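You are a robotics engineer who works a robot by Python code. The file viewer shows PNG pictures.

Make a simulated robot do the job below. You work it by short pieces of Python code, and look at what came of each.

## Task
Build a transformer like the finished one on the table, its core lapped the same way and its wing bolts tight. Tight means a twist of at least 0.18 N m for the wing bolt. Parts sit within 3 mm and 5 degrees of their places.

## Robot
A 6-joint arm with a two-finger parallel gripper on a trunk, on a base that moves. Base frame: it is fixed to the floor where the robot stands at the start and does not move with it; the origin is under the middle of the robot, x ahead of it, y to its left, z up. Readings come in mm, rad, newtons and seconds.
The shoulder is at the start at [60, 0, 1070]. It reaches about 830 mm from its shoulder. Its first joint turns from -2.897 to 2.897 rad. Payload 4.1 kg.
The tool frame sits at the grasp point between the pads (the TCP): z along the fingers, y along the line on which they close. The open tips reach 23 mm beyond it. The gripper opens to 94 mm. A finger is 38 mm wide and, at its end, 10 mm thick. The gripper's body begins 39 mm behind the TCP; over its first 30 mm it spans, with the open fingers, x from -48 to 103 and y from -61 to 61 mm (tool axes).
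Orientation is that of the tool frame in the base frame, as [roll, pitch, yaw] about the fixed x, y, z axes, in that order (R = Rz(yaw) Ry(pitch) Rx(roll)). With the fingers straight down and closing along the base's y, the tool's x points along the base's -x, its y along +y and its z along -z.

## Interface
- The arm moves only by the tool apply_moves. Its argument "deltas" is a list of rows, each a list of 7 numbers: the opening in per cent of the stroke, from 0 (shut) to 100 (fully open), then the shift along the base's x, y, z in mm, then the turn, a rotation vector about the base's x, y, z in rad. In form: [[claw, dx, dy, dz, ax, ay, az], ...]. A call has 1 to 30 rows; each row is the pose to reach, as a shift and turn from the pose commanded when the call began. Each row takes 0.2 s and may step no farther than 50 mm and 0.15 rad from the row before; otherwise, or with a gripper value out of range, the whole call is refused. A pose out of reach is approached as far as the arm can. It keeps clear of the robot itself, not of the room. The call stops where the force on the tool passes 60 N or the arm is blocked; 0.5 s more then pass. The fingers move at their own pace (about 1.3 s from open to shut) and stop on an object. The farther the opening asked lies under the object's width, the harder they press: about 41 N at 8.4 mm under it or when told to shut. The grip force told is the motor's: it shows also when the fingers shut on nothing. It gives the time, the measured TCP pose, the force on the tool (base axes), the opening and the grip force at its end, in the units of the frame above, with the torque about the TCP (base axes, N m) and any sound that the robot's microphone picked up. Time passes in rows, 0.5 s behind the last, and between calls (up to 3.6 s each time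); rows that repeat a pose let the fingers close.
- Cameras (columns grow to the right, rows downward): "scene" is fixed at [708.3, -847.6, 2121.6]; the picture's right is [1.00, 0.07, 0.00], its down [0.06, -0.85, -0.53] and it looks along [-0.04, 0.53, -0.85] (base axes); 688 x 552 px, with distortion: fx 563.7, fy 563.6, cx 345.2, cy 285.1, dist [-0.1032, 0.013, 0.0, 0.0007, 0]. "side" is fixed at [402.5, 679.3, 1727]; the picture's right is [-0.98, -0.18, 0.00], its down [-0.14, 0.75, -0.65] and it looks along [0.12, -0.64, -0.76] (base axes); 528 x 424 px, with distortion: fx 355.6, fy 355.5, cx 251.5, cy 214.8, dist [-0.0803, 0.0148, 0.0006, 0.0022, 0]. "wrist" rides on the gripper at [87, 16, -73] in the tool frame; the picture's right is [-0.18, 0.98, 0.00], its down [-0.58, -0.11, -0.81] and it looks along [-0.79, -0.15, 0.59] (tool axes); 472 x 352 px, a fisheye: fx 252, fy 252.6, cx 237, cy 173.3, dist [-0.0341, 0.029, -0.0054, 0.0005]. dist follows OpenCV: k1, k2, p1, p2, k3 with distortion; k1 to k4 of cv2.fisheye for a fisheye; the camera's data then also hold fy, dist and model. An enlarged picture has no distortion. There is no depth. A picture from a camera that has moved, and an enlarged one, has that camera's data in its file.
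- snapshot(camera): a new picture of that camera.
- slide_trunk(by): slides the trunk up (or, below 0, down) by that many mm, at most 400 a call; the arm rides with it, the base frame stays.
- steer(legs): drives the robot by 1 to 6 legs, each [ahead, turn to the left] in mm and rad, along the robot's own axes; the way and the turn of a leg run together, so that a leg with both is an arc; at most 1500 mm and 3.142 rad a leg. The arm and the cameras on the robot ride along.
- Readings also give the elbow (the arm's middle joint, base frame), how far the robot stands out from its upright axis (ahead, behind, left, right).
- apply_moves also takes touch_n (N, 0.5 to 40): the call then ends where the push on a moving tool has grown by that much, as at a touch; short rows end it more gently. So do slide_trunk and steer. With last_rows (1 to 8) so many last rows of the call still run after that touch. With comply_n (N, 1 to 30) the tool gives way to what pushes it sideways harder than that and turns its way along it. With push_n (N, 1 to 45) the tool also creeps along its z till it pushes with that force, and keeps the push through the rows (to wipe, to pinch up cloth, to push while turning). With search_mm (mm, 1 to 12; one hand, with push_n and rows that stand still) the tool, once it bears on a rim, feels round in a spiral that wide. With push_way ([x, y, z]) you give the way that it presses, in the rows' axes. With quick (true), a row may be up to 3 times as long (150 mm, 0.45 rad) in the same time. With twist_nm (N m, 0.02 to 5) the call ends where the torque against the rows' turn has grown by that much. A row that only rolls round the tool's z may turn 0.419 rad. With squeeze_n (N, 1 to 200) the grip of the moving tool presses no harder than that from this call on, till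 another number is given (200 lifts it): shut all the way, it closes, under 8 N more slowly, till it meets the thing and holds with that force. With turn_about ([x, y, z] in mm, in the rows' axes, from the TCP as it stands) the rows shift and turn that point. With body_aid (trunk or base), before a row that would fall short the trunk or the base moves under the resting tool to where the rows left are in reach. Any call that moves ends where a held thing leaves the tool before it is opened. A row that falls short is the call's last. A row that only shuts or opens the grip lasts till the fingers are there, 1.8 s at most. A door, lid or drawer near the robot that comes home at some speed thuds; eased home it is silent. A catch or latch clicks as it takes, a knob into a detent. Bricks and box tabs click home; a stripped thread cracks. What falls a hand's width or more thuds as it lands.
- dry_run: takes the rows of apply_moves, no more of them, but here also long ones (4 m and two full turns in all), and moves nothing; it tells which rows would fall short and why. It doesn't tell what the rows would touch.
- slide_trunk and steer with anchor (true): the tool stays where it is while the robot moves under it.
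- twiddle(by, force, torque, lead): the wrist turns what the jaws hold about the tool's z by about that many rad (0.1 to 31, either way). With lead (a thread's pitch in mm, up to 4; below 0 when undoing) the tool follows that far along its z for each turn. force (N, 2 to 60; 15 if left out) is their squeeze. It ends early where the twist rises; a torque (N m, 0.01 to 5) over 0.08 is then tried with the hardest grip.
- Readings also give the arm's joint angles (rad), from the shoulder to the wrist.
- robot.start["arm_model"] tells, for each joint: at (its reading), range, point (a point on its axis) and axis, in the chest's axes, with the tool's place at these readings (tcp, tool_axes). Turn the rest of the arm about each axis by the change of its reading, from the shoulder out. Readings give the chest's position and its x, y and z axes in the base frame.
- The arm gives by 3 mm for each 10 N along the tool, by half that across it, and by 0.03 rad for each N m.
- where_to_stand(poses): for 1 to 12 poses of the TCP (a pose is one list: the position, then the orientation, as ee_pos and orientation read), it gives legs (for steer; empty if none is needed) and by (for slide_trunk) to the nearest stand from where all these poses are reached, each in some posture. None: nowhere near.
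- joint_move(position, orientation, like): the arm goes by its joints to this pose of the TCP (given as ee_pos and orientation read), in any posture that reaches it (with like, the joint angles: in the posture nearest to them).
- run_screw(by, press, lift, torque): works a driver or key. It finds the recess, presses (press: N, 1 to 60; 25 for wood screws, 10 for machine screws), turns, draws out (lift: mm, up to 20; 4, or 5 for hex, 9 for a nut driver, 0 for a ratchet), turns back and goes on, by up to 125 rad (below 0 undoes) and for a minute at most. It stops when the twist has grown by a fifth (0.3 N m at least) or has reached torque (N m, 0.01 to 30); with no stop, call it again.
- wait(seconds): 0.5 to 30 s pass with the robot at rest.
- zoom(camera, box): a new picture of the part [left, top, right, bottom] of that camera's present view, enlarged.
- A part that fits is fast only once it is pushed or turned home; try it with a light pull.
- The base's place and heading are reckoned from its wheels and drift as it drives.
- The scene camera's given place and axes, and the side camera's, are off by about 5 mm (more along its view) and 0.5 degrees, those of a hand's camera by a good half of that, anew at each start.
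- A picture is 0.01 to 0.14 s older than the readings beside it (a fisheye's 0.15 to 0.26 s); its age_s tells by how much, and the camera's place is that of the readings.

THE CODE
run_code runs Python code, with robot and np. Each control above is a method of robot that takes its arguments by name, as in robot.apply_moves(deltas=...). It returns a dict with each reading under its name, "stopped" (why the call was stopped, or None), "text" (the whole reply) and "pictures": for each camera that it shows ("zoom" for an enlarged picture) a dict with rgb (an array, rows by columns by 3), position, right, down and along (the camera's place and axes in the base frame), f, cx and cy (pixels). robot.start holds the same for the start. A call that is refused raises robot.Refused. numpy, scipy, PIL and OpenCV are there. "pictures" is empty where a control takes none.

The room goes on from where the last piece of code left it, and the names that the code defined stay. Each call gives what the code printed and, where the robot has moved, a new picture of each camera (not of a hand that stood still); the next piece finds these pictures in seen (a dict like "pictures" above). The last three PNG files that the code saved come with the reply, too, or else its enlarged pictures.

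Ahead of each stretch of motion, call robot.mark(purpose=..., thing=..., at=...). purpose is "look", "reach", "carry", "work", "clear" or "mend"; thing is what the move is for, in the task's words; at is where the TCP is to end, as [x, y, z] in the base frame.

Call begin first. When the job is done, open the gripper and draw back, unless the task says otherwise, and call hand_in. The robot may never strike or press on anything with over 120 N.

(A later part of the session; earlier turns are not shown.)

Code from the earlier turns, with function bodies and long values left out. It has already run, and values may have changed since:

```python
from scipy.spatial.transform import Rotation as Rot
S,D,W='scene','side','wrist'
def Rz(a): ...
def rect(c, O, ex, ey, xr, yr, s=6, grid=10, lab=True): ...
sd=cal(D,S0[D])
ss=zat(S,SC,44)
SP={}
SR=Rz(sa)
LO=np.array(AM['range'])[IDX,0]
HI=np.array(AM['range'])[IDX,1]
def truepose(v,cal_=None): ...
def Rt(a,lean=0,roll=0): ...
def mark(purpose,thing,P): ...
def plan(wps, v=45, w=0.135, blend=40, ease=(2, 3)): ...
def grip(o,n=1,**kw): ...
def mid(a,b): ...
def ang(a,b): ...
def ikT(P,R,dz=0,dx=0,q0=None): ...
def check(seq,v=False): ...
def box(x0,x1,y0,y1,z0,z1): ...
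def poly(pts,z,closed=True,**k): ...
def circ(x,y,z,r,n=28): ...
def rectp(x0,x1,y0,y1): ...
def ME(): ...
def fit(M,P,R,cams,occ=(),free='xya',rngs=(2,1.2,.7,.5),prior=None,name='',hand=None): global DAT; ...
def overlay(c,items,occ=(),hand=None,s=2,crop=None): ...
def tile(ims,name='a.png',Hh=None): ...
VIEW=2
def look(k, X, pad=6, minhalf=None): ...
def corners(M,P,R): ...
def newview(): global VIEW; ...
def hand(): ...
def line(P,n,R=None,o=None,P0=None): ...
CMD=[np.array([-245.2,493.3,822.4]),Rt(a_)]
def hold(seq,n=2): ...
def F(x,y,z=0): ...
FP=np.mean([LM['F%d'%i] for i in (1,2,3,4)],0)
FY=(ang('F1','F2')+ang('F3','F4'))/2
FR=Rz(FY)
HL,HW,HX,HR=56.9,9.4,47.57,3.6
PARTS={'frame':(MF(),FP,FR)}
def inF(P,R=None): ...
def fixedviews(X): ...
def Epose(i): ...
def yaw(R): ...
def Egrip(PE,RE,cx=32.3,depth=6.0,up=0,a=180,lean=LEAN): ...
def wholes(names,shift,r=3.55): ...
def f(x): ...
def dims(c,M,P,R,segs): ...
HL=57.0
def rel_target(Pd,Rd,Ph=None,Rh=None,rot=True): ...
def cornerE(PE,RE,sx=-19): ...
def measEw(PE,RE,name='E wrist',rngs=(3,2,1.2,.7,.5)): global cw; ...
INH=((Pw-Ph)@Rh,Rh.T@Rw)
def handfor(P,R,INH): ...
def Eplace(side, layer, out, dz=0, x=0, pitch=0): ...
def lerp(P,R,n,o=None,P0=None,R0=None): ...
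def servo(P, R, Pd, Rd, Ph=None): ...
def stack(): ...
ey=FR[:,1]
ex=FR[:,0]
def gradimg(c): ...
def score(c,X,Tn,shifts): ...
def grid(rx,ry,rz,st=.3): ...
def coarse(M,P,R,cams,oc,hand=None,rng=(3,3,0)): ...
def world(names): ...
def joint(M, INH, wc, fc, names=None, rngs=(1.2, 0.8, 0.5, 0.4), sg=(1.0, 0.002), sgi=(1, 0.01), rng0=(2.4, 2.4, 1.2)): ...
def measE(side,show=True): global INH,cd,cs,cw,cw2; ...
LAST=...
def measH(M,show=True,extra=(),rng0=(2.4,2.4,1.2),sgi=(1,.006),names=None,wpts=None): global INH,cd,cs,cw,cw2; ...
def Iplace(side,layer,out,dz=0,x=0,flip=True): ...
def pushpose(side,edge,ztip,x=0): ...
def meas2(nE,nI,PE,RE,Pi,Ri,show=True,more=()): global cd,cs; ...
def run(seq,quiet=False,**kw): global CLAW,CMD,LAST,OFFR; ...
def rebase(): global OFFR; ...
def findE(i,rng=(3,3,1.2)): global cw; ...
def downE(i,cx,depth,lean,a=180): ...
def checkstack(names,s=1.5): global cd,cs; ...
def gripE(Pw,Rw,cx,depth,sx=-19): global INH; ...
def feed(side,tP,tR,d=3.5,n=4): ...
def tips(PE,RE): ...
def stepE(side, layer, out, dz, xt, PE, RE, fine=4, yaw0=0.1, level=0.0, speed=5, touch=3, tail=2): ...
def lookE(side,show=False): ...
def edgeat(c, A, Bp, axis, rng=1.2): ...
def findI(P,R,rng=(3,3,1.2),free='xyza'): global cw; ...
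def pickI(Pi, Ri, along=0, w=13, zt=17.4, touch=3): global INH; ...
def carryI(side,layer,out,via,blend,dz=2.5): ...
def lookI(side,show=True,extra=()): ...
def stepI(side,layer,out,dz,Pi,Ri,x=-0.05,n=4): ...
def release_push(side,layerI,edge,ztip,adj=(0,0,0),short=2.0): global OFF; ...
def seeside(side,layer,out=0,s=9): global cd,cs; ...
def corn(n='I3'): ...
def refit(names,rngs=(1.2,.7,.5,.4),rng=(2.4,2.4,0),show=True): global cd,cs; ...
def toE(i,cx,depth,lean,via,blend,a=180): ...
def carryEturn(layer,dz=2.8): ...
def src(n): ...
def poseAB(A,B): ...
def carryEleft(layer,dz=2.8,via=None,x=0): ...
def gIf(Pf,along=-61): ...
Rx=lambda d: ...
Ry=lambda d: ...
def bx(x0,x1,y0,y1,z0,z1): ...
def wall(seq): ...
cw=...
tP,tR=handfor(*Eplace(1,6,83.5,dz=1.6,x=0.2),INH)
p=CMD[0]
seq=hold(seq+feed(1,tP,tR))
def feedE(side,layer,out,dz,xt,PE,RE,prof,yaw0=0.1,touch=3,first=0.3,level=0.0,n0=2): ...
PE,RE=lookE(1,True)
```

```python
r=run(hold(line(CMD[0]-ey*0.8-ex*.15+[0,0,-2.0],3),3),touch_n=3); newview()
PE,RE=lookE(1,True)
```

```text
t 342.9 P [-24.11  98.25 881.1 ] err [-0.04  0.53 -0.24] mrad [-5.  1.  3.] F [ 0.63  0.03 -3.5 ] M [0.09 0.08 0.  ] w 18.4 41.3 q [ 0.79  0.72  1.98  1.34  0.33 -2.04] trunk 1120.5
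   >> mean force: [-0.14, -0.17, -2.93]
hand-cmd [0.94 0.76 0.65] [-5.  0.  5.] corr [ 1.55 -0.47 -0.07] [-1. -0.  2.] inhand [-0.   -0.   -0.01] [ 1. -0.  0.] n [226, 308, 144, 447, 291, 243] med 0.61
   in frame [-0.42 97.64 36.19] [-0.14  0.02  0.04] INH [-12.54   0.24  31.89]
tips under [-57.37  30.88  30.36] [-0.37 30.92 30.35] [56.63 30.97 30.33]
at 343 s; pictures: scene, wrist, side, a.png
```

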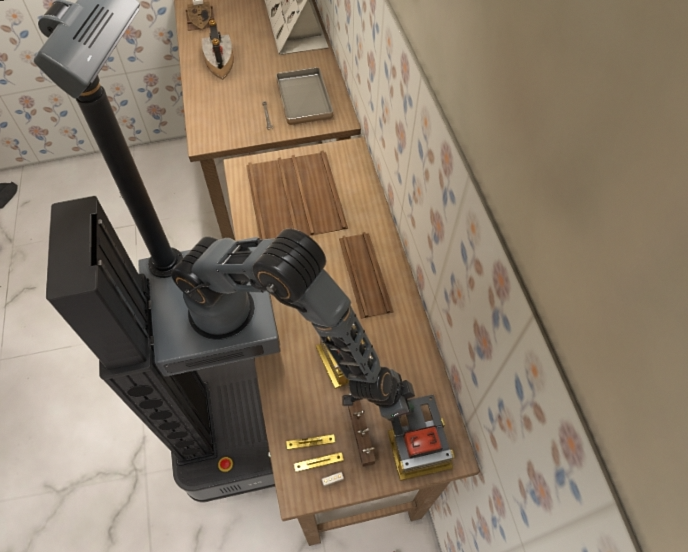

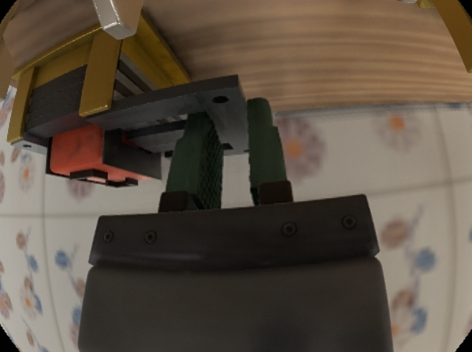

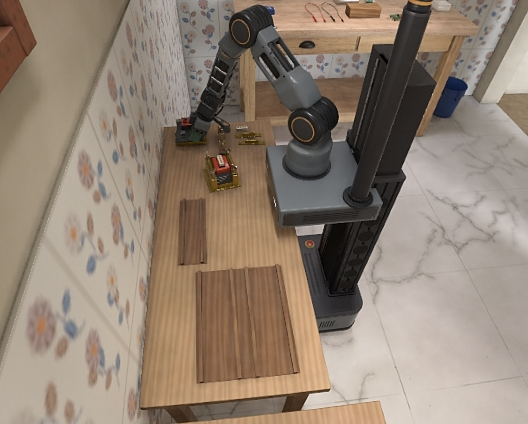

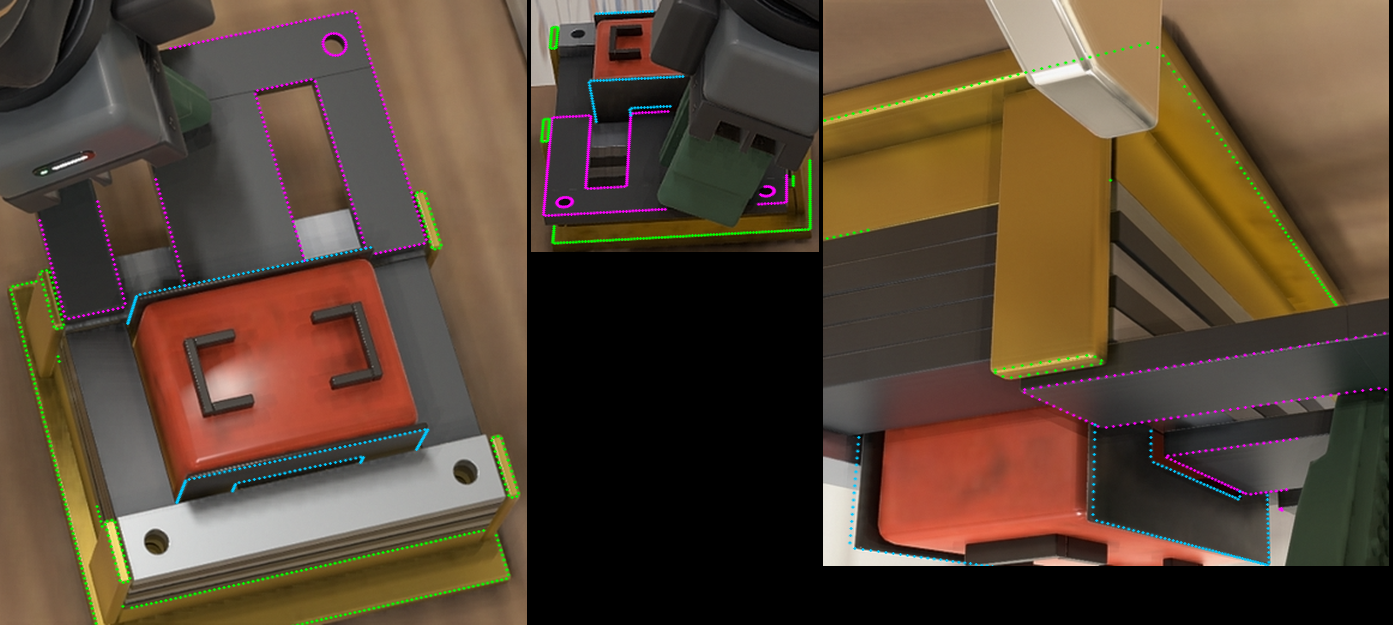

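```python
p=CMD[0].copy(); L=97.64-38.3-32.0
seq=line(p-ey*5.6,7)+line(p-ey*(L-2.1),9,P0=p-ey*5.6)+line(p-ey*L,3,P0=p-ey*(L-2.1))
r=run(hold(seq),touch_n=3.5); newview()
PE,RE=lookE(1,True)
```

```text
t 347.3 P [-24.27  70.32 880.4 ] err [ 0.19 -0.06 -0.94] mrad [-5.  1.  3.] F [-0.54 -1.51 -3.2 ] M [ 0.07  0.07 -0.04] w 18.4 40.6 q [ 0.84  0.76  1.9   1.2   0.36 -1.93] trunk 1120.5
   >> mean force: [-0.44, -0.18, -3.29]
hand-cmd [0.63 0.86 0.78] [-4.  1.  4.] corr [0.93 0.49 0.83] [-0.  0.  1.] inhand [-0.43 -0.07  0.44] [ 0. -2. -0.] n [176, 276, 176, 304, 235, 228] med 0.59
   in frame [-0.17 70.3  36.1 ] [-0.13 -0.06 -0.  ] INH [-12.96   0.17  32.33]
tips under [-57.16   3.59  30.2 ] [-0.16  3.59 30.25] [56.84  3.59 30.31]
at 347 s; pictures: scene, wrist, side, a.png
```

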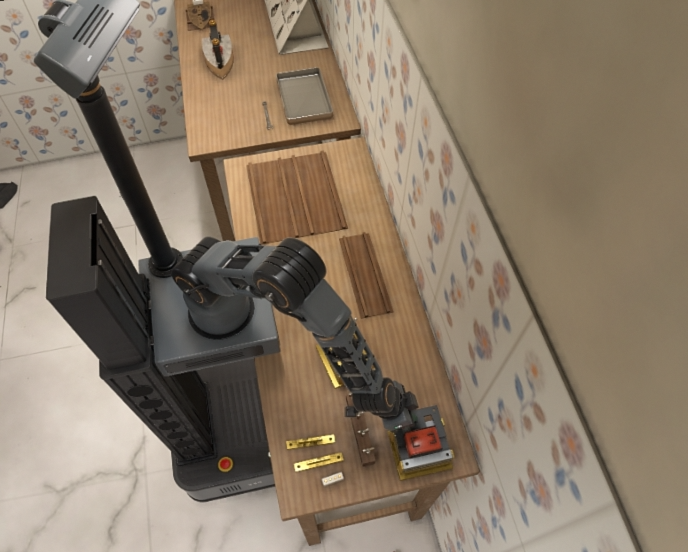

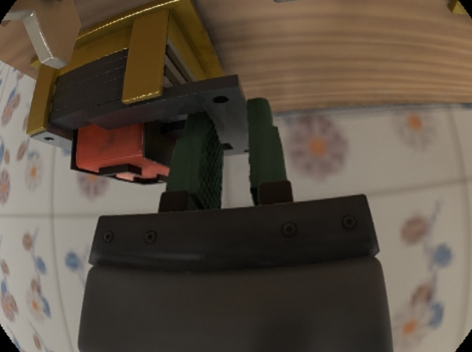

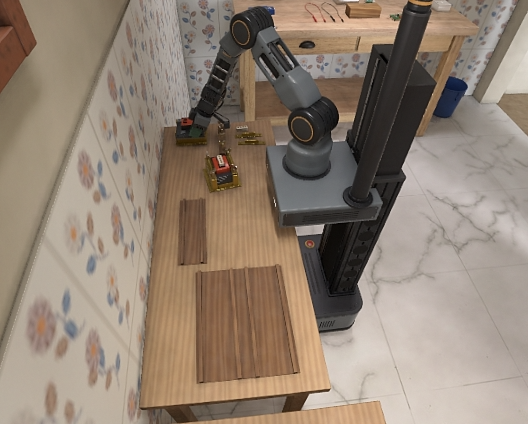

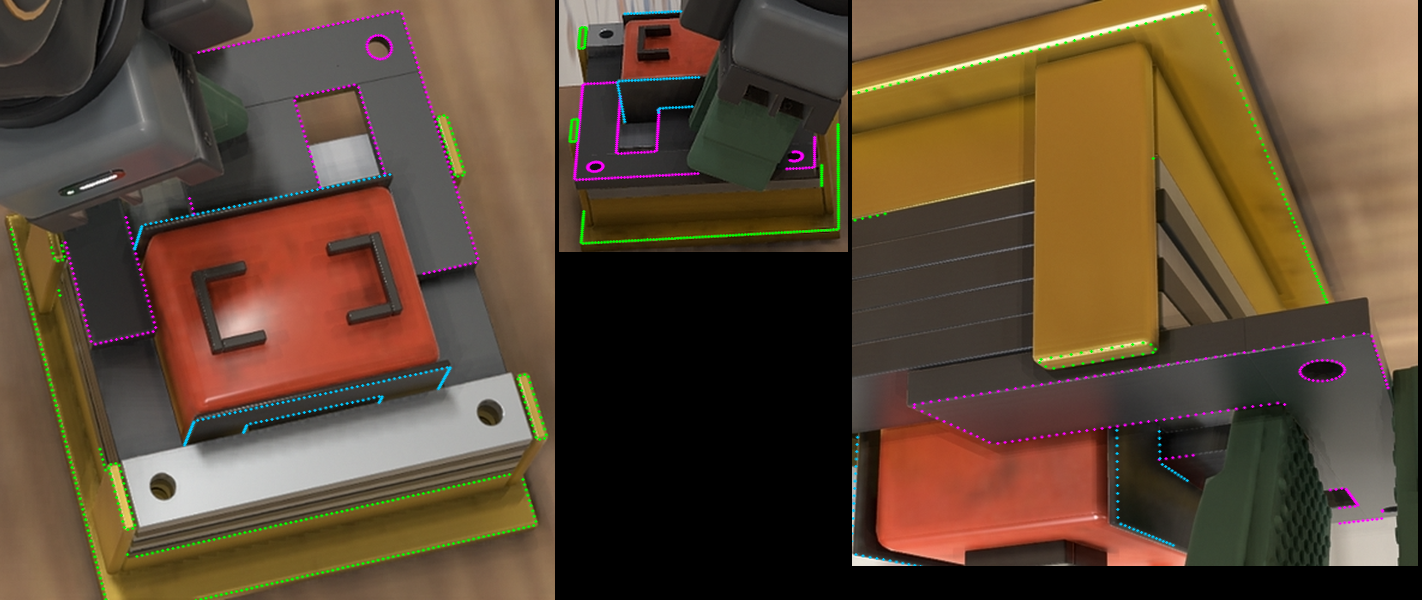

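```python
mark('clear','E sheet',CMD[0]+[0,0,12])
grip(23.5,quiet=True); p=CMD[0].copy(); OFF=np.array([.8,.8,.7]); R=Rt(180+FY-.45); u=-ey
a=pushpose(1,79.7+3,28.3); b=pushpose(1,47.7+2.5,28.3)
seq=plan([(p+[0,0,12],None,23.5),(np.r_[a[:2]+[-4,0],p[2]+9],Ry(-3)@R,0),(a-2*u+[0,0,8],R,0),(a-2*u,None,0)],v=12,w=.11,blend=[4,3,3],ease=(1,1))
seq=[(P,R_,(23.5 if i<2 else o)) for i,(P,R_,o) in enumerate(seq)]
print(min(((bx(-19,19,-20,20,0,23)@R_.T+P)[:,2].min()-FP[2]) for P,R_,o in seq[2:-2]))
if check(seq):
    mark('work','E sheet',F(0,57.7,51.3)); run(seq,quiet=True)
    L=(b-a)@u; seq=line(a+2*u,2)+line(a+6*u,2,P0=a+2*u)+line(b-2*u,int(np.ceil((L-8)/3.0)),P0=a+6*u)+line(b,3,P0=b-2*u)
    r=run(hold(seq),touch_n=6); newview()
    res=seeside(1,6,out=3)
```

```text
41.24578683453319
rows 8 wrist dist 437..500 ik err 0.0 margins [2.02 1.19 0.66 1.69 1.34 1.11] max dq [0.04 0.04 0.07 0.33 0.1  0.36] end [ 0.65  0.87  0.    1.62  0.    0.66 -0.61]
t 354.0 P [ -0.3   60.68 875.2 ] err [-1.94  0.74  1.45] mrad [-2. -7.  7.] F [ 0.33  1.15 -1.1 ] M [-0.02 -0.02  0.03] w 0.0 31.9 q [ 0.7   0.9   1.53  0.    0.7  -0.68] trunk 1120.5
   >> mean force: [0.44, 0.74, 0.12]
scene [-48.28  41.74  36.  ]; side [-48.35  42.1   36.  ]; side [46.92 41.58 36.  ];
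at 354 s; pictures: scene, wrist, side, b.png
```

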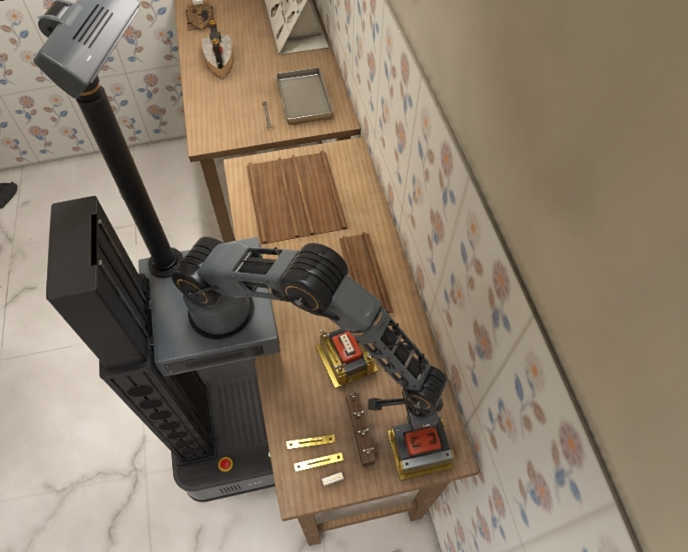

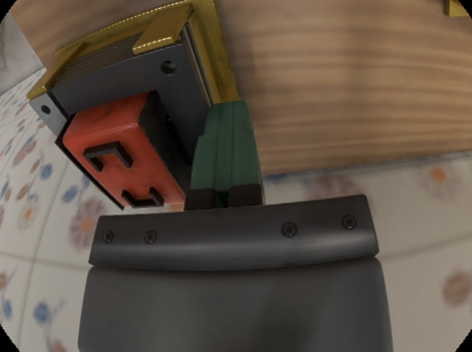

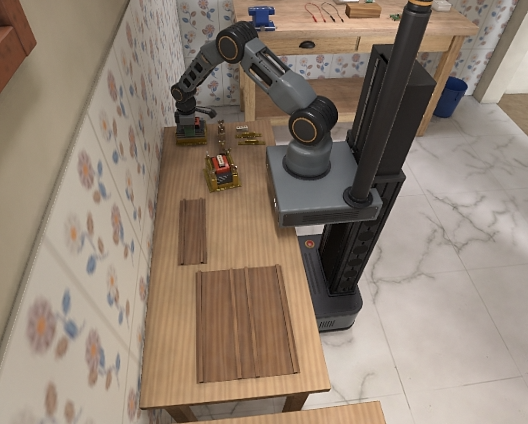

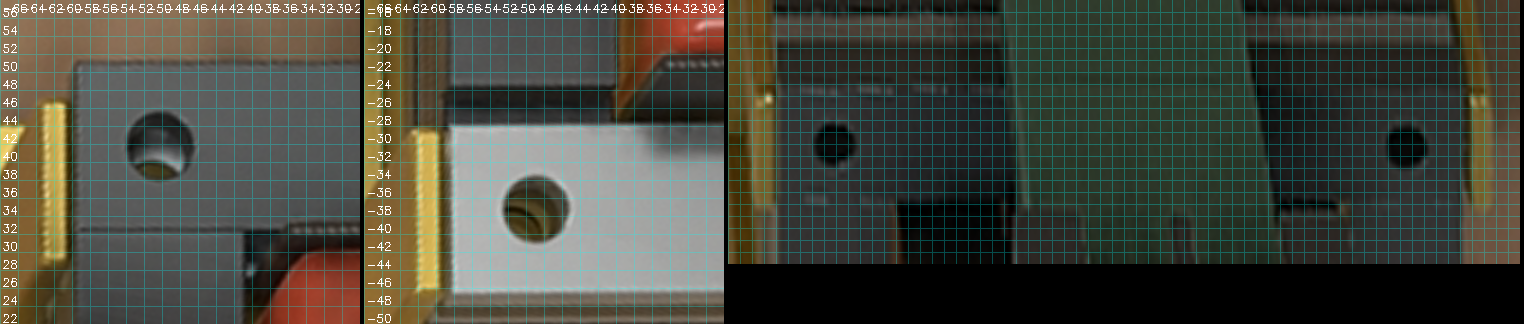

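```python
r=run(hold(line(CMD[0]-ey*3.5+ex*.5,5)),touch_n=6); newview()
res=seeside(1,6,out=0)
```

```text
t 355.6 P [  2.44  56.78 874.9 ] err [0.34 0.35 1.15] mrad [-2. -7.  7.] F [-0.63  0.7   0.4 ] M [ 0.02  0.03 -0.01] w 0.0 31.9 q [ 0.71  0.91  1.52  0.    0.71 -0.68] trunk 1120.5
   >> mean force: [0.16, 1.39, 0.5]
scene [-47.76  38.46  36.  ]; side [-47.76  38.79  36.  ]; side [47.45 38.31 36.  ];
at 356 s; pictures: scene, wrist, side, b.png
```

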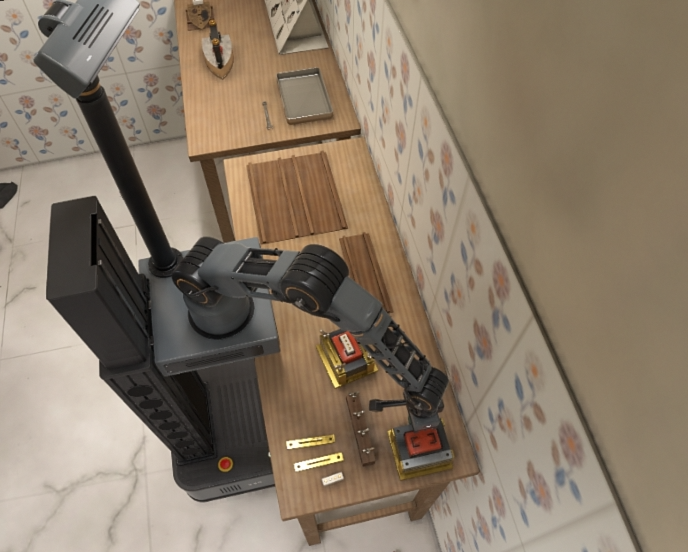

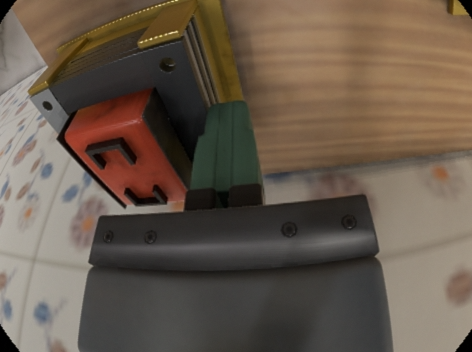

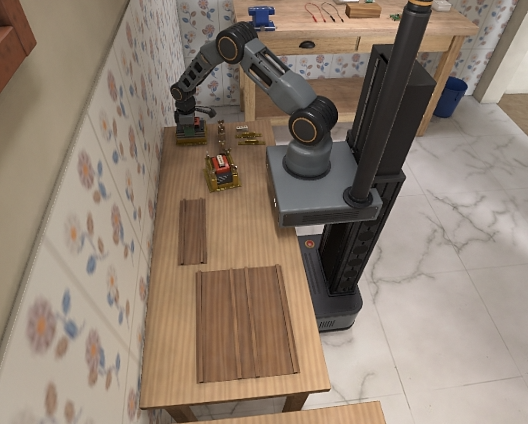

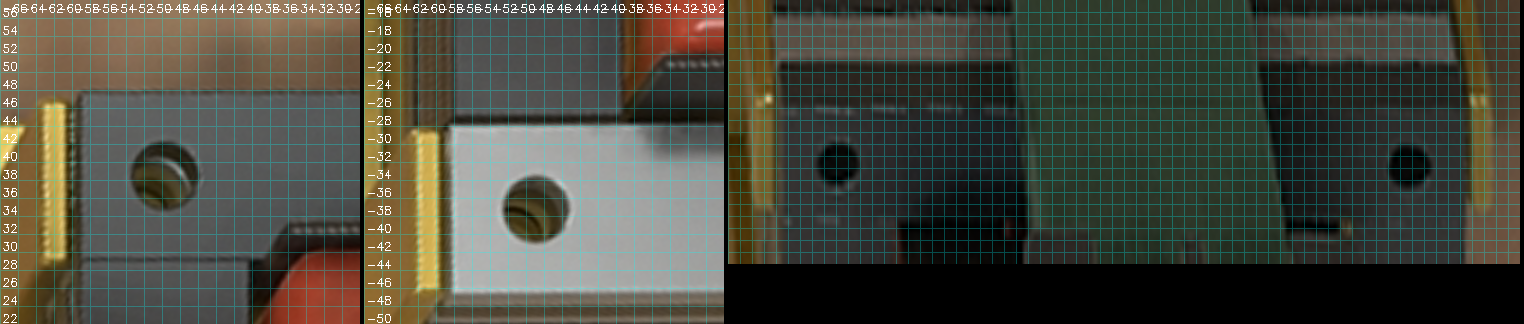

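```python
PARTS['E6']=(ME(),F(-.15,38.5,36.15),FR@Rz(-.1))
X=np.array([[-310,-40,800],[-170,-40,800],[-310,100,820],[-170,100,820.]])
cs,cd=fixedviews(X); tile([cs['rgb'],cd['rgb']],'a.png')
c1=look(S,np.array([[-305,62,800],[-185,62,800],[-305,92,820],[-185,92,820.]]),pad=2,minhalf=30)
c2=look(D,np.array([[-305,10,800],[-185,10,800],[-305,92,820],[-185,92,820.]]),pad=2,minhalf=20)
tile([c1['rgb'],c2['rgb']],'b.png')
print(SP,yaw(SR))
X=np.array([[x,y,z] for x in (-65,65) for y in (-60,60) for z in (-20,75)])@SR.T+np.r_[SP[:2],823]
ss,sd=fixedviews(X); tile([ss['rgb'],sd['rgb']],'c.png')
```

```text
{'plate-+': array([ 601.21, -219.66,  806.28]), 'plate+-': array([ 764.4 , -279.3 ,  806.44]), 'st-+o': array([ 614.49, -220.3 ,  865.01]), 'st--o': array([ 665.76, -321.08,  864.23]), 'st+-o': array([ 750.77, -279.  ,  864.33]), 'st++i': array([ 682.27, -185.71,  865.46]), 'ts1': array([ 690.28, -264.18,  893.32]), 'ts4': array([ 675.27, -234.79,  893.18]), 'w1': array([ 679.49, -305.09,  895.66]), 'w2': array([ 660.46, -312.22,  895.09]), 'fin-': array([ 729.08, -256.81,  877.82]), 'fin+': array([ 704.7 , -208.34,  878.15])} 116.96452852908058
Traceback (most recent call last):
  File "code140", line 8, in <module>
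    X=np.array([[x,y,z] for x in (-65,65) for y in (-60,60) for z in (-20,75)])@SR.T+np.r_[SP[:2],823]
                                                                                           ~~^^^^
KeyError: slice(None, 2, None)
at 356 s; pictures: a.png, b.png
```

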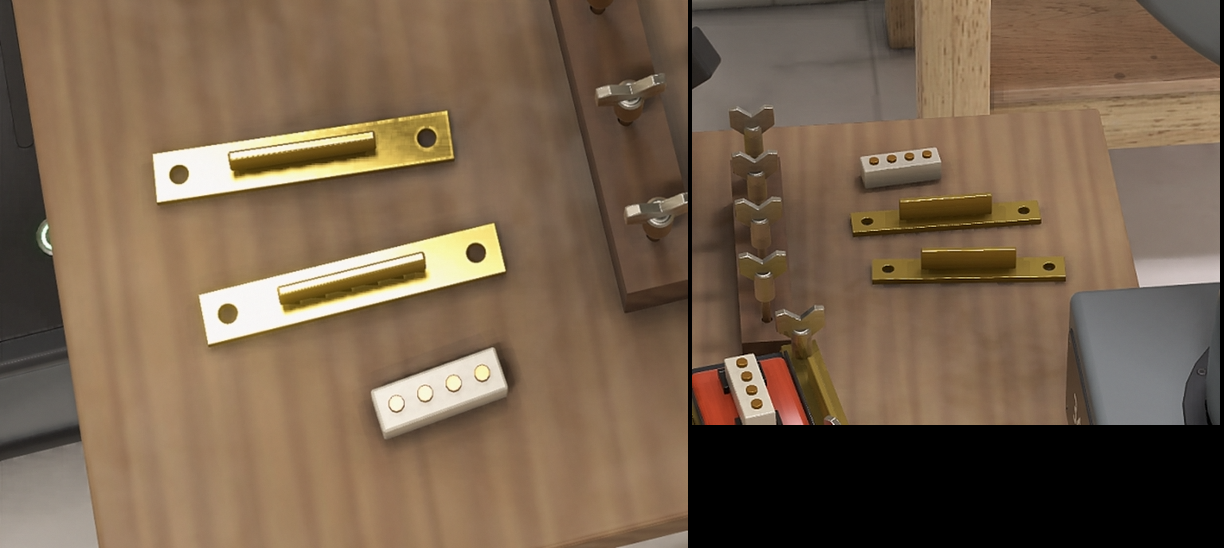

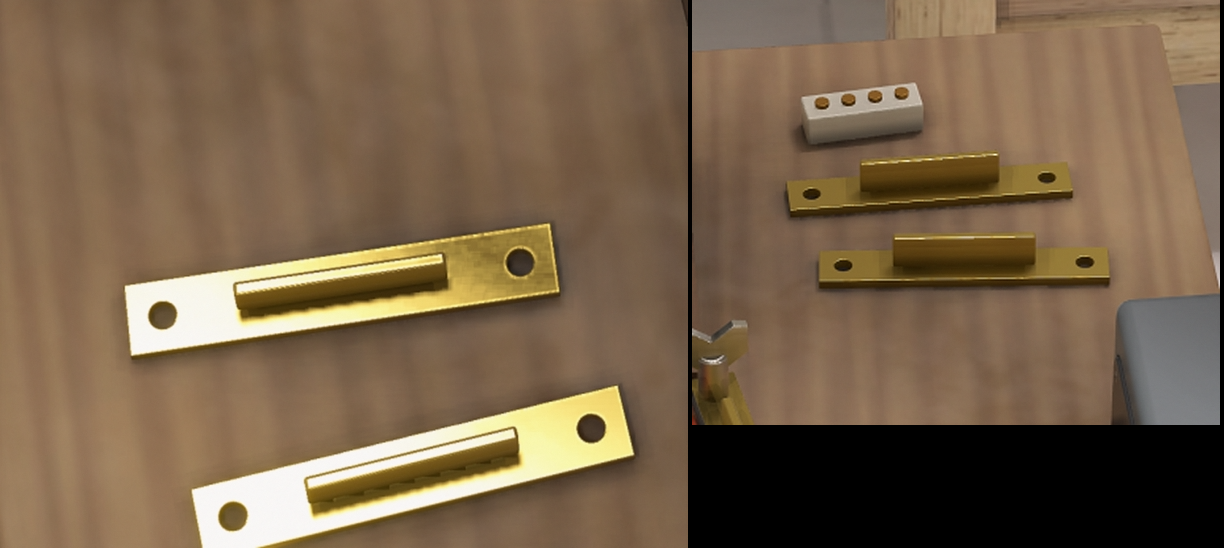

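```python
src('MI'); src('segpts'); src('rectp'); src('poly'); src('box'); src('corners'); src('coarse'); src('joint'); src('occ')
X=np.array([[x,y,z] for x in (-190,-40) for y in (200,340) for z in (800,895)],float)
ss,sd=fixedviews(X); tile([ss['rgb'],sd['rgb']],'c.png')
```

```text
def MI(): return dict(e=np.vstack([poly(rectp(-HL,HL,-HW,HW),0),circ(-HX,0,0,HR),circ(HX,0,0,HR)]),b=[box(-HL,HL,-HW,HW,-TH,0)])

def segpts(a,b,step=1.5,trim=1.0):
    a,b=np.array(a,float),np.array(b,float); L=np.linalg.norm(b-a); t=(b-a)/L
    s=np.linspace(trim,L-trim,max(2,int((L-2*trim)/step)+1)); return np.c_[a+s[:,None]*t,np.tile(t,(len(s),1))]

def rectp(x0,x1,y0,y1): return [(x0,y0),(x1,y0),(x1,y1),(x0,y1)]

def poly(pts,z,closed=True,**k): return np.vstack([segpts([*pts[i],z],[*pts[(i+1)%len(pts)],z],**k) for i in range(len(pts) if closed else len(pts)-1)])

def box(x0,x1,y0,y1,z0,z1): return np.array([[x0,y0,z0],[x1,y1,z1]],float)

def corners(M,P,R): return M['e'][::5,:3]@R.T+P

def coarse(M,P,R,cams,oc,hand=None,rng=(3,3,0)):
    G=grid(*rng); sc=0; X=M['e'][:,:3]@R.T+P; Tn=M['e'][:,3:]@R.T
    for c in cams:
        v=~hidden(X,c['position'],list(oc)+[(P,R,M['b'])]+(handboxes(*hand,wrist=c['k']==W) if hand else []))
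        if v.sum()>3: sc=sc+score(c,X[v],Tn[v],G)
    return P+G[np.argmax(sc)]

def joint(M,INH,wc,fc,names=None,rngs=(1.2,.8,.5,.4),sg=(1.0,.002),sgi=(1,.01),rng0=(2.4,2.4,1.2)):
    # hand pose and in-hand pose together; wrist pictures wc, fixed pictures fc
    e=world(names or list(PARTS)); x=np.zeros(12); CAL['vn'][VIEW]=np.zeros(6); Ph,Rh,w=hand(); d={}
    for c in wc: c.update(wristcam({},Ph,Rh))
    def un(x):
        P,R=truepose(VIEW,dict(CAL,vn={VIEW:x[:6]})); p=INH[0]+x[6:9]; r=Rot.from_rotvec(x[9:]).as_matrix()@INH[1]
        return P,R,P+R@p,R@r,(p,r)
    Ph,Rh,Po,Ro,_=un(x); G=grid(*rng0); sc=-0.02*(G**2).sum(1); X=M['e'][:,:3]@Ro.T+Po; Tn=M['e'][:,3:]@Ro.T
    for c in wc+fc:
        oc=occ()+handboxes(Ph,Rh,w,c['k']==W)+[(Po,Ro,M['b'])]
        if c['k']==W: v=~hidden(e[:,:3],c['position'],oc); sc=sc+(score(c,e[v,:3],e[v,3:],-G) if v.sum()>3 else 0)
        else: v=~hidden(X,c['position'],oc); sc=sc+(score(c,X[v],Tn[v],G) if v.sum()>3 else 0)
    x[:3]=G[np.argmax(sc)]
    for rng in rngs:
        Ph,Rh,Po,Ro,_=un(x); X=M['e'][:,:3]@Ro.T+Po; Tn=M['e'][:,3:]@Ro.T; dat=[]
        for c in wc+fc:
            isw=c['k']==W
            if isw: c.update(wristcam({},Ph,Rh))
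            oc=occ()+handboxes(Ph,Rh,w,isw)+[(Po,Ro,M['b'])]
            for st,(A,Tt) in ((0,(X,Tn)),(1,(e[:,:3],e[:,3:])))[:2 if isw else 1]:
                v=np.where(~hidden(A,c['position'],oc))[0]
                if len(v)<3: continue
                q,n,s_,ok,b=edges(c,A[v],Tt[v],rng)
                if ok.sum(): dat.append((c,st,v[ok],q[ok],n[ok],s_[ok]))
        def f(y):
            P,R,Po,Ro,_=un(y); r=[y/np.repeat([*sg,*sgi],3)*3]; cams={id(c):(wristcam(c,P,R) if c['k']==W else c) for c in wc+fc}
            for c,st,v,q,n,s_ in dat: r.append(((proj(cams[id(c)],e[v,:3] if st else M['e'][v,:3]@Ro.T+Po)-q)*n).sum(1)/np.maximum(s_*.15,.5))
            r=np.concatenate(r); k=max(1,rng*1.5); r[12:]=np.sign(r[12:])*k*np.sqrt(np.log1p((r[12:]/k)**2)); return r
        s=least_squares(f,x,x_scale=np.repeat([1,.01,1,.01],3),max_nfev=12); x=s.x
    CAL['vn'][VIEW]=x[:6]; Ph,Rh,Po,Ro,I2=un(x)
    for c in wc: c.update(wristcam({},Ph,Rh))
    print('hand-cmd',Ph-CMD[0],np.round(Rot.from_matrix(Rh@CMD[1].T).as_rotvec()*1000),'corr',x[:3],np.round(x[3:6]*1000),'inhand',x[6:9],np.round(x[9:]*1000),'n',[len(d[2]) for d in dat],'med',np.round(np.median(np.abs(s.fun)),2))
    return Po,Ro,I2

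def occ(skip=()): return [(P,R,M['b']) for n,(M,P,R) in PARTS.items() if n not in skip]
at 356 s; pictures: c.png
```

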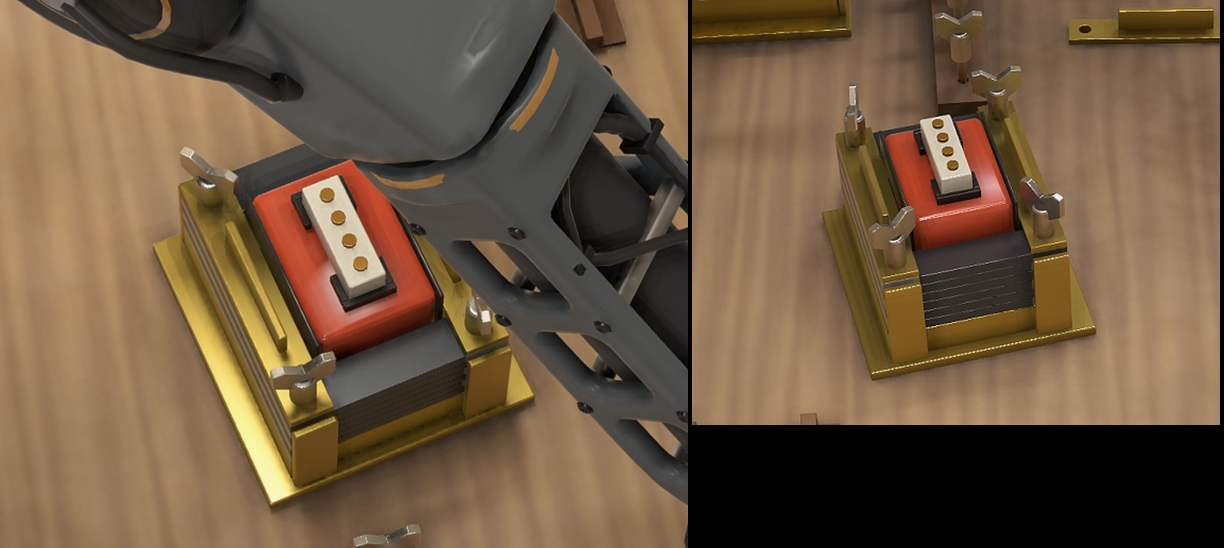

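```python
def MS(fin=None):
    e=[poly(rectp(-HL,HL,-HW,HW),0),circ(-HX,0,0,HR),circ(HX,0,0,HR)]; b=[box(-HL,HL,-HW,HW,-3.4,0),box(-27.5,27.5,-2,2,0,14)]
    return dict(e=np.vstack(e),b=b)
X=np.array([[-305,10,800],[-178,10,800],[-305,92,820],[-178,92,820.]])
cs,cd=look(S,X,pad=2,minhalf=30),look(D,X,pad=2,minhalf=20)
ST={}
ims=[]
for n in ('s1','s2'):
    P,R=mid(n+'A',n+'B'),Rz(ang(n+'A',n+'B'))
    P,R=fit(MS(),P,R,[cs,cd],free='xyza',rngs=(1.2,.7,.5),name=n); ST[n]=(P,R)
    ims.append(np.vstack([rect(c,P+[0,0,14],R[:,0],R[:,1],(-34,34),(-10,10),s=11,grid=2,lab=True) for c in (cs,cd)]))
tile(ims,'b.png')
tile([overlay(c,[(MS(),*ST[n]) for n in ST],s=1) for c in (cs,cd)])
```

```text
s1 P [-245.65   75.82  803.22] rpy [ 0.    0.   -4.32] n [230, 193] med 0.68
s2 P [-236.74   24.93  803.23] rpy [0.   0.   0.79] n [230, 193] med 0.79
at 356 s; pictures: b.png, a.png
```

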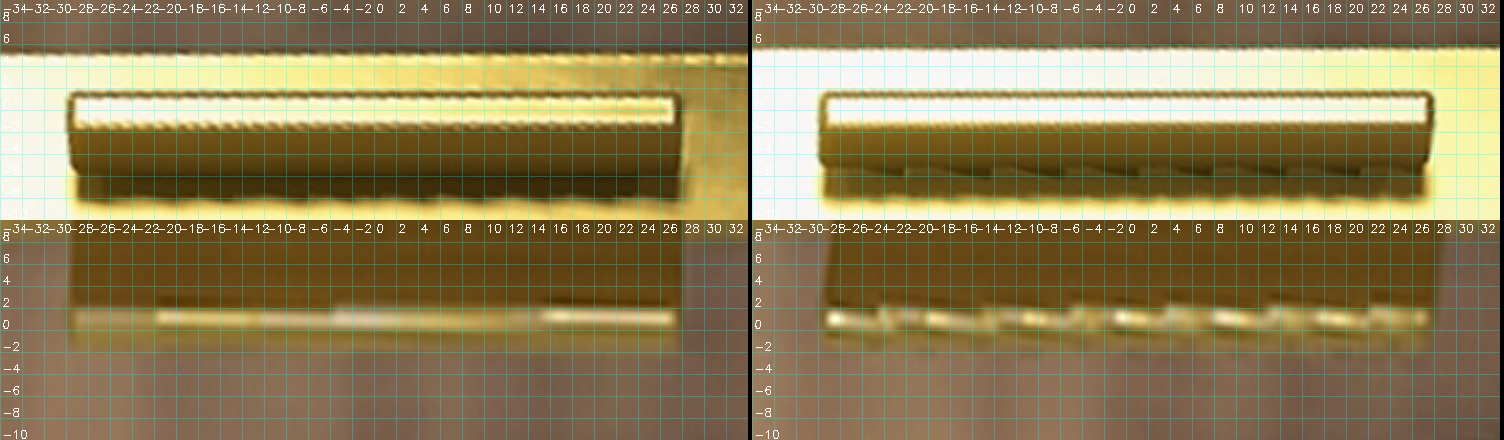

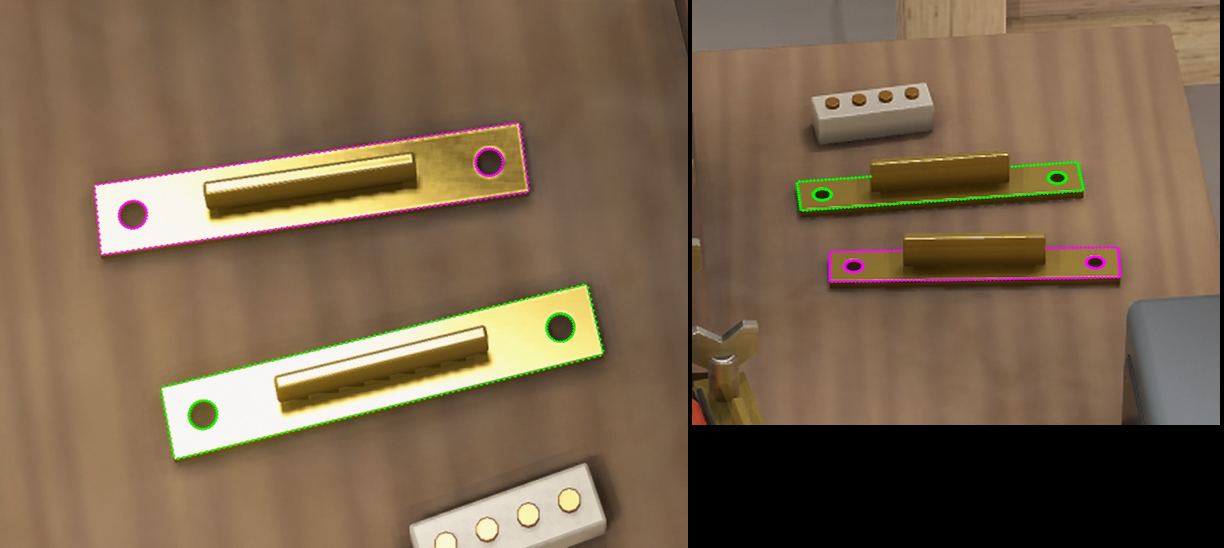

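```python
def MS():
    e=[poly(rectp(-HL,HL,-HW,HW),0),circ(-HX,0,0,HR),circ(HX,0,0,HR)]; b=[box(-HL,HL,-HW,HW,-3.1,0),box(-28,28,-2,2,0,14)]
    return dict(e=np.vstack(e),b=b)
def Sgrip(P,R,side): return P+R@[0,side*11.5,25.5],R@Rt(90)
def findS(P,R,rng=(3,3,1.2)):
    global cw
    cw=look(W,corners(MS(),P,R)); P=coarse(MS(),P,R,[cw],[],hand(),rng=rng); return fit(MS(),P,R,[cw],free='xyza',rngs=(1,.6,.4),hand=hand(),name='strap wrist')
gP,gR=Sgrip(*ST['s1'],1); pre=gP+[0,0,18]; p=CMD[0].copy()
seq=hold(plan([(p+[0,5,4],None,0),(p+[-8,14,55],None,10),([-140,85,935],Rt(125),55),(pre+[12,0,55],Rt(93),68),(pre,gR,68)],blend=[3,25,50,35],ease=(2,3)))
if check(seq):
    mark('reach','strap',gP); run(seq); newview(); Pq,Rq=findS(*ST['s1']); print(hand()[0])
    tile([overlay(cw,[(MS(),Pq,Rq)],hand=hand(),s=1.5)],'b.png')
    refit(['E6','I6'],rng=(1,1,0))
```

```text
rows 18 wrist dist 347..517 ik err 0.0 margins [1.75 1.18 0.32 2.86 1.25 2.34] max dq [0.05 0.08 0.09 0.   0.07 0.11] end [1.12 0.67 0.   2.23 0.   0.24 0.54]
t 359.3 P [-245.25   86.34  846.2 ] err [-0.47 -0.95 -0.52] mrad [-2. -0.  9.] F [0.59 0.25 1.1 ] M [0.   0.01 0.02] w 68.0 0.0 q [ 1.12  0.67  2.23 -0.    0.24  0.53] trunk 1120.5
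   >> mean force: [-0.09, -0.3, -0.48]
strap wrist P [-246.87   74.55  803.46] rpy [ 0.    0.   -4.23] n [72] med 0.21
[-245.61   86.33  846.49]
E6 P [  2.01  38.59 859.3 ] rpy [ 0.    0.   -0.94] n [317, 308] med 0.93
   in frame [-0.11 38.05 36.15] [ 0.    0.   -0.11]
I6 P [  0.69 -37.75 859.3 ] rpy [ 0.   0.  -0.5] n [230, 129] med 0.41
   in frame [ -0.33 -38.3   36.15] [0.   0.   0.33]
at 359 s; pictures: scene, wrist, side, b.png, a.png
```

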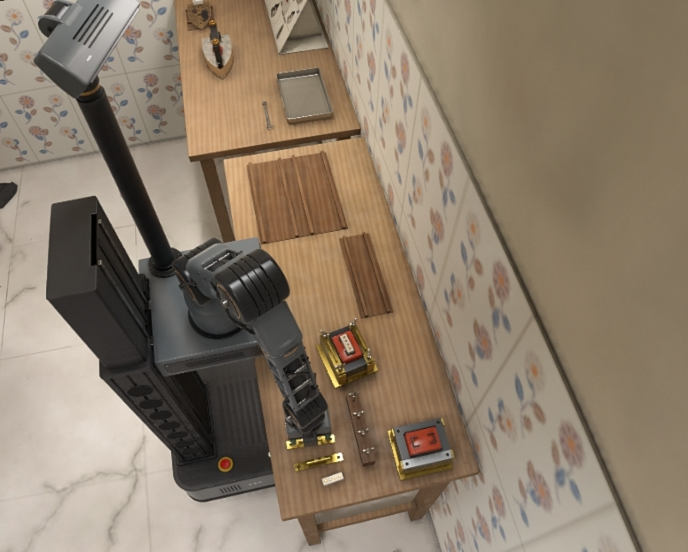

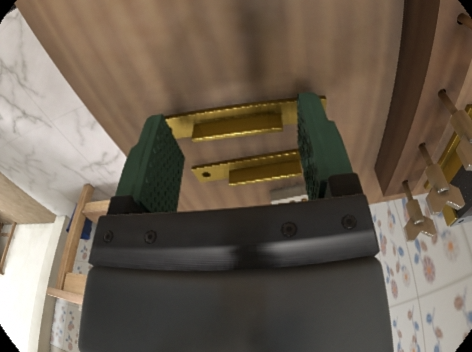

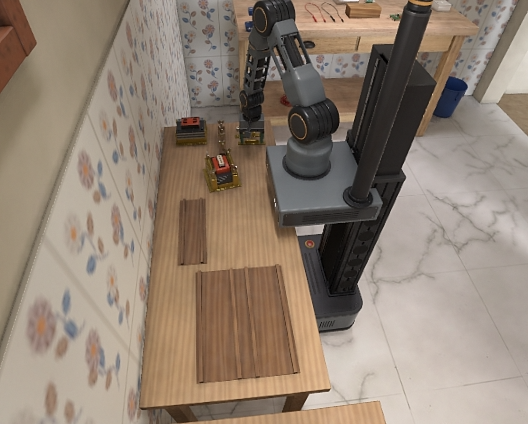

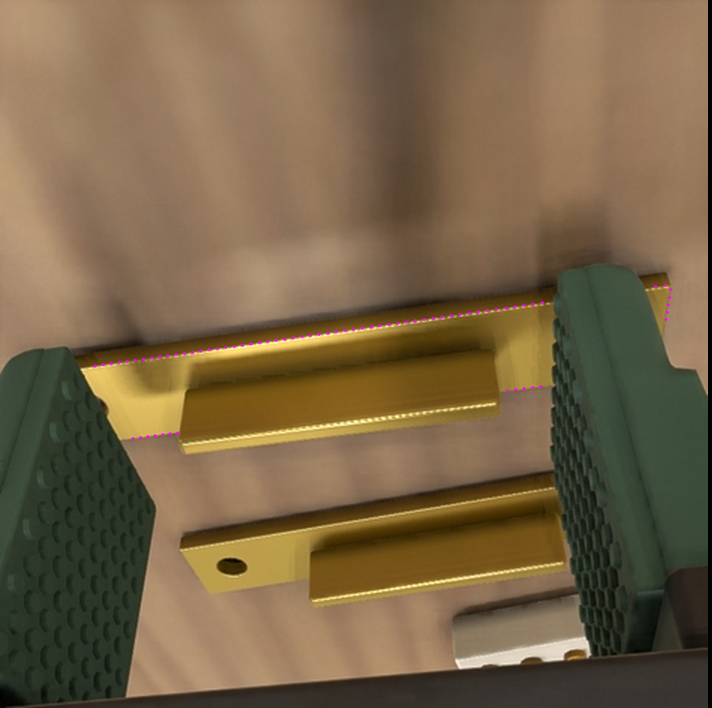

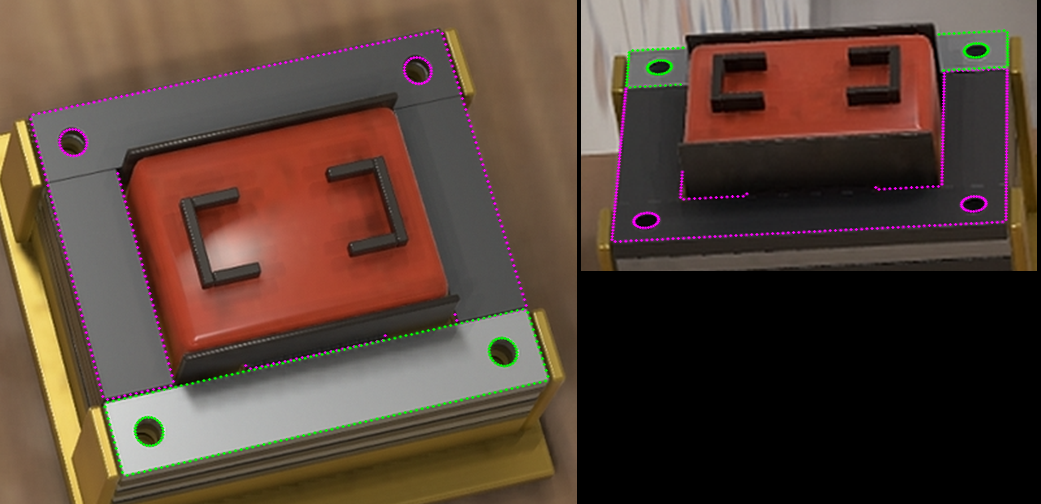

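```python
def pickS(Pq,Rq,side):
    global INH
    Ph,Rh=truepose(VIEW); gP,gR=Sgrip(Pq,Rq,side); g=CMD[0]+gP-Ph; R=Rz(((yaw(gR)-yaw(Rh))+180)%360-180)@CMD[1]; m=g+[0,0,9]
    r=run(lerp(m,R,2,o=66)+lerp(g,R,2,P0=m,R0=R,o=63),touch_n=3,quiet=True)
    grip(49); INH=((Pq-gP)@gR,gR.T@Rq)
def Splace(side,dz=0,x=-.25,y=0): return F(x,side*38.3+y,39.3+dz),FR.copy()
def carryS(side,via):
    tP,tR=handfor(*Splace(side,dz=3.0,y=side*2.5),INH); p=CMD[0].copy()
    return hold(plan([(p+[0,0,25],None,None)]+via+[(tP+[-6,side*6,50],tR,None),(tP+[0,side*2,12],None,None),(tP,None,None)],blend=[12]+[45]*len(via)+[25,5],ease=(2,4)))
pickS(Pq,Rq,1); print(LAST['width'])
seq=carryS(1,[([-215,80,935],None,None)])
if 53<LAST['width']<58 and check(seq):
    mark('carry','strap',seq[-1][0]-[0,2.5,3]); run(seq); newview()
    Pq,Rq=measH(MS(),sgi=(.6,.008),wpts=[F(-60,50,0),F(60,50,0),F(-60,-45,36),F(60,-45,36)],names=[n for n in PARTS if n!='coil'])
```

```text
t 362.2 P [-246.06   86.78  830.4 ] err [-0.87 -0.2   1.21] mrad [-1. -1.  6.] F [-0.33  0.3   1.1 ] M [-0.02  0.13 -0.01] w 55.4 24.7 q [ 1.12  0.72  2.21 -0.    0.2   0.54] trunk 1120.5
   >> mean force: [-0.18, 0.1, 0.2]
55.4
rows 13 wrist dist 349..524 ik err 0.0 margins [1.74 1.17 0.33 2.86 1.21 2.12] max dq [0.08 0.11 0.15 0.   0.13 0.07] end [0.71 0.89 0.   1.5  0.   0.75 0.88]
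t 364.9 P [  0.34  53.42 890.2 ] err [-1.74  0.59 -0.75] mrad [-4.  3.  8.] F [-0.59  0.48 -0.5 ] M [-0.   -0.01 -0.01] w 55.4 24.5 q [ 0.71  0.88  1.51 -0.01  0.74  0.88] trunk 1120.5
   >> mean force: [0.41, -0.53, -1.16]
hand-cmd [ 0.74  0.81 -0.69] [ 0.  2. 11.] corr [ 1.2  -0.04 -0.23] [4. 1. 3.] inhand [-0.87  0.03  0.91] [-1. -4. -2.] n [49, 326, 40, 310, 92, 95] med 0.58
   in frame [ 0.59 41.35 41.6 ] [-0.2   0.07  0.71] INH [-11.77   0.03  25.51]
at 365 s; pictures: scene, wrist, side, a.png
```

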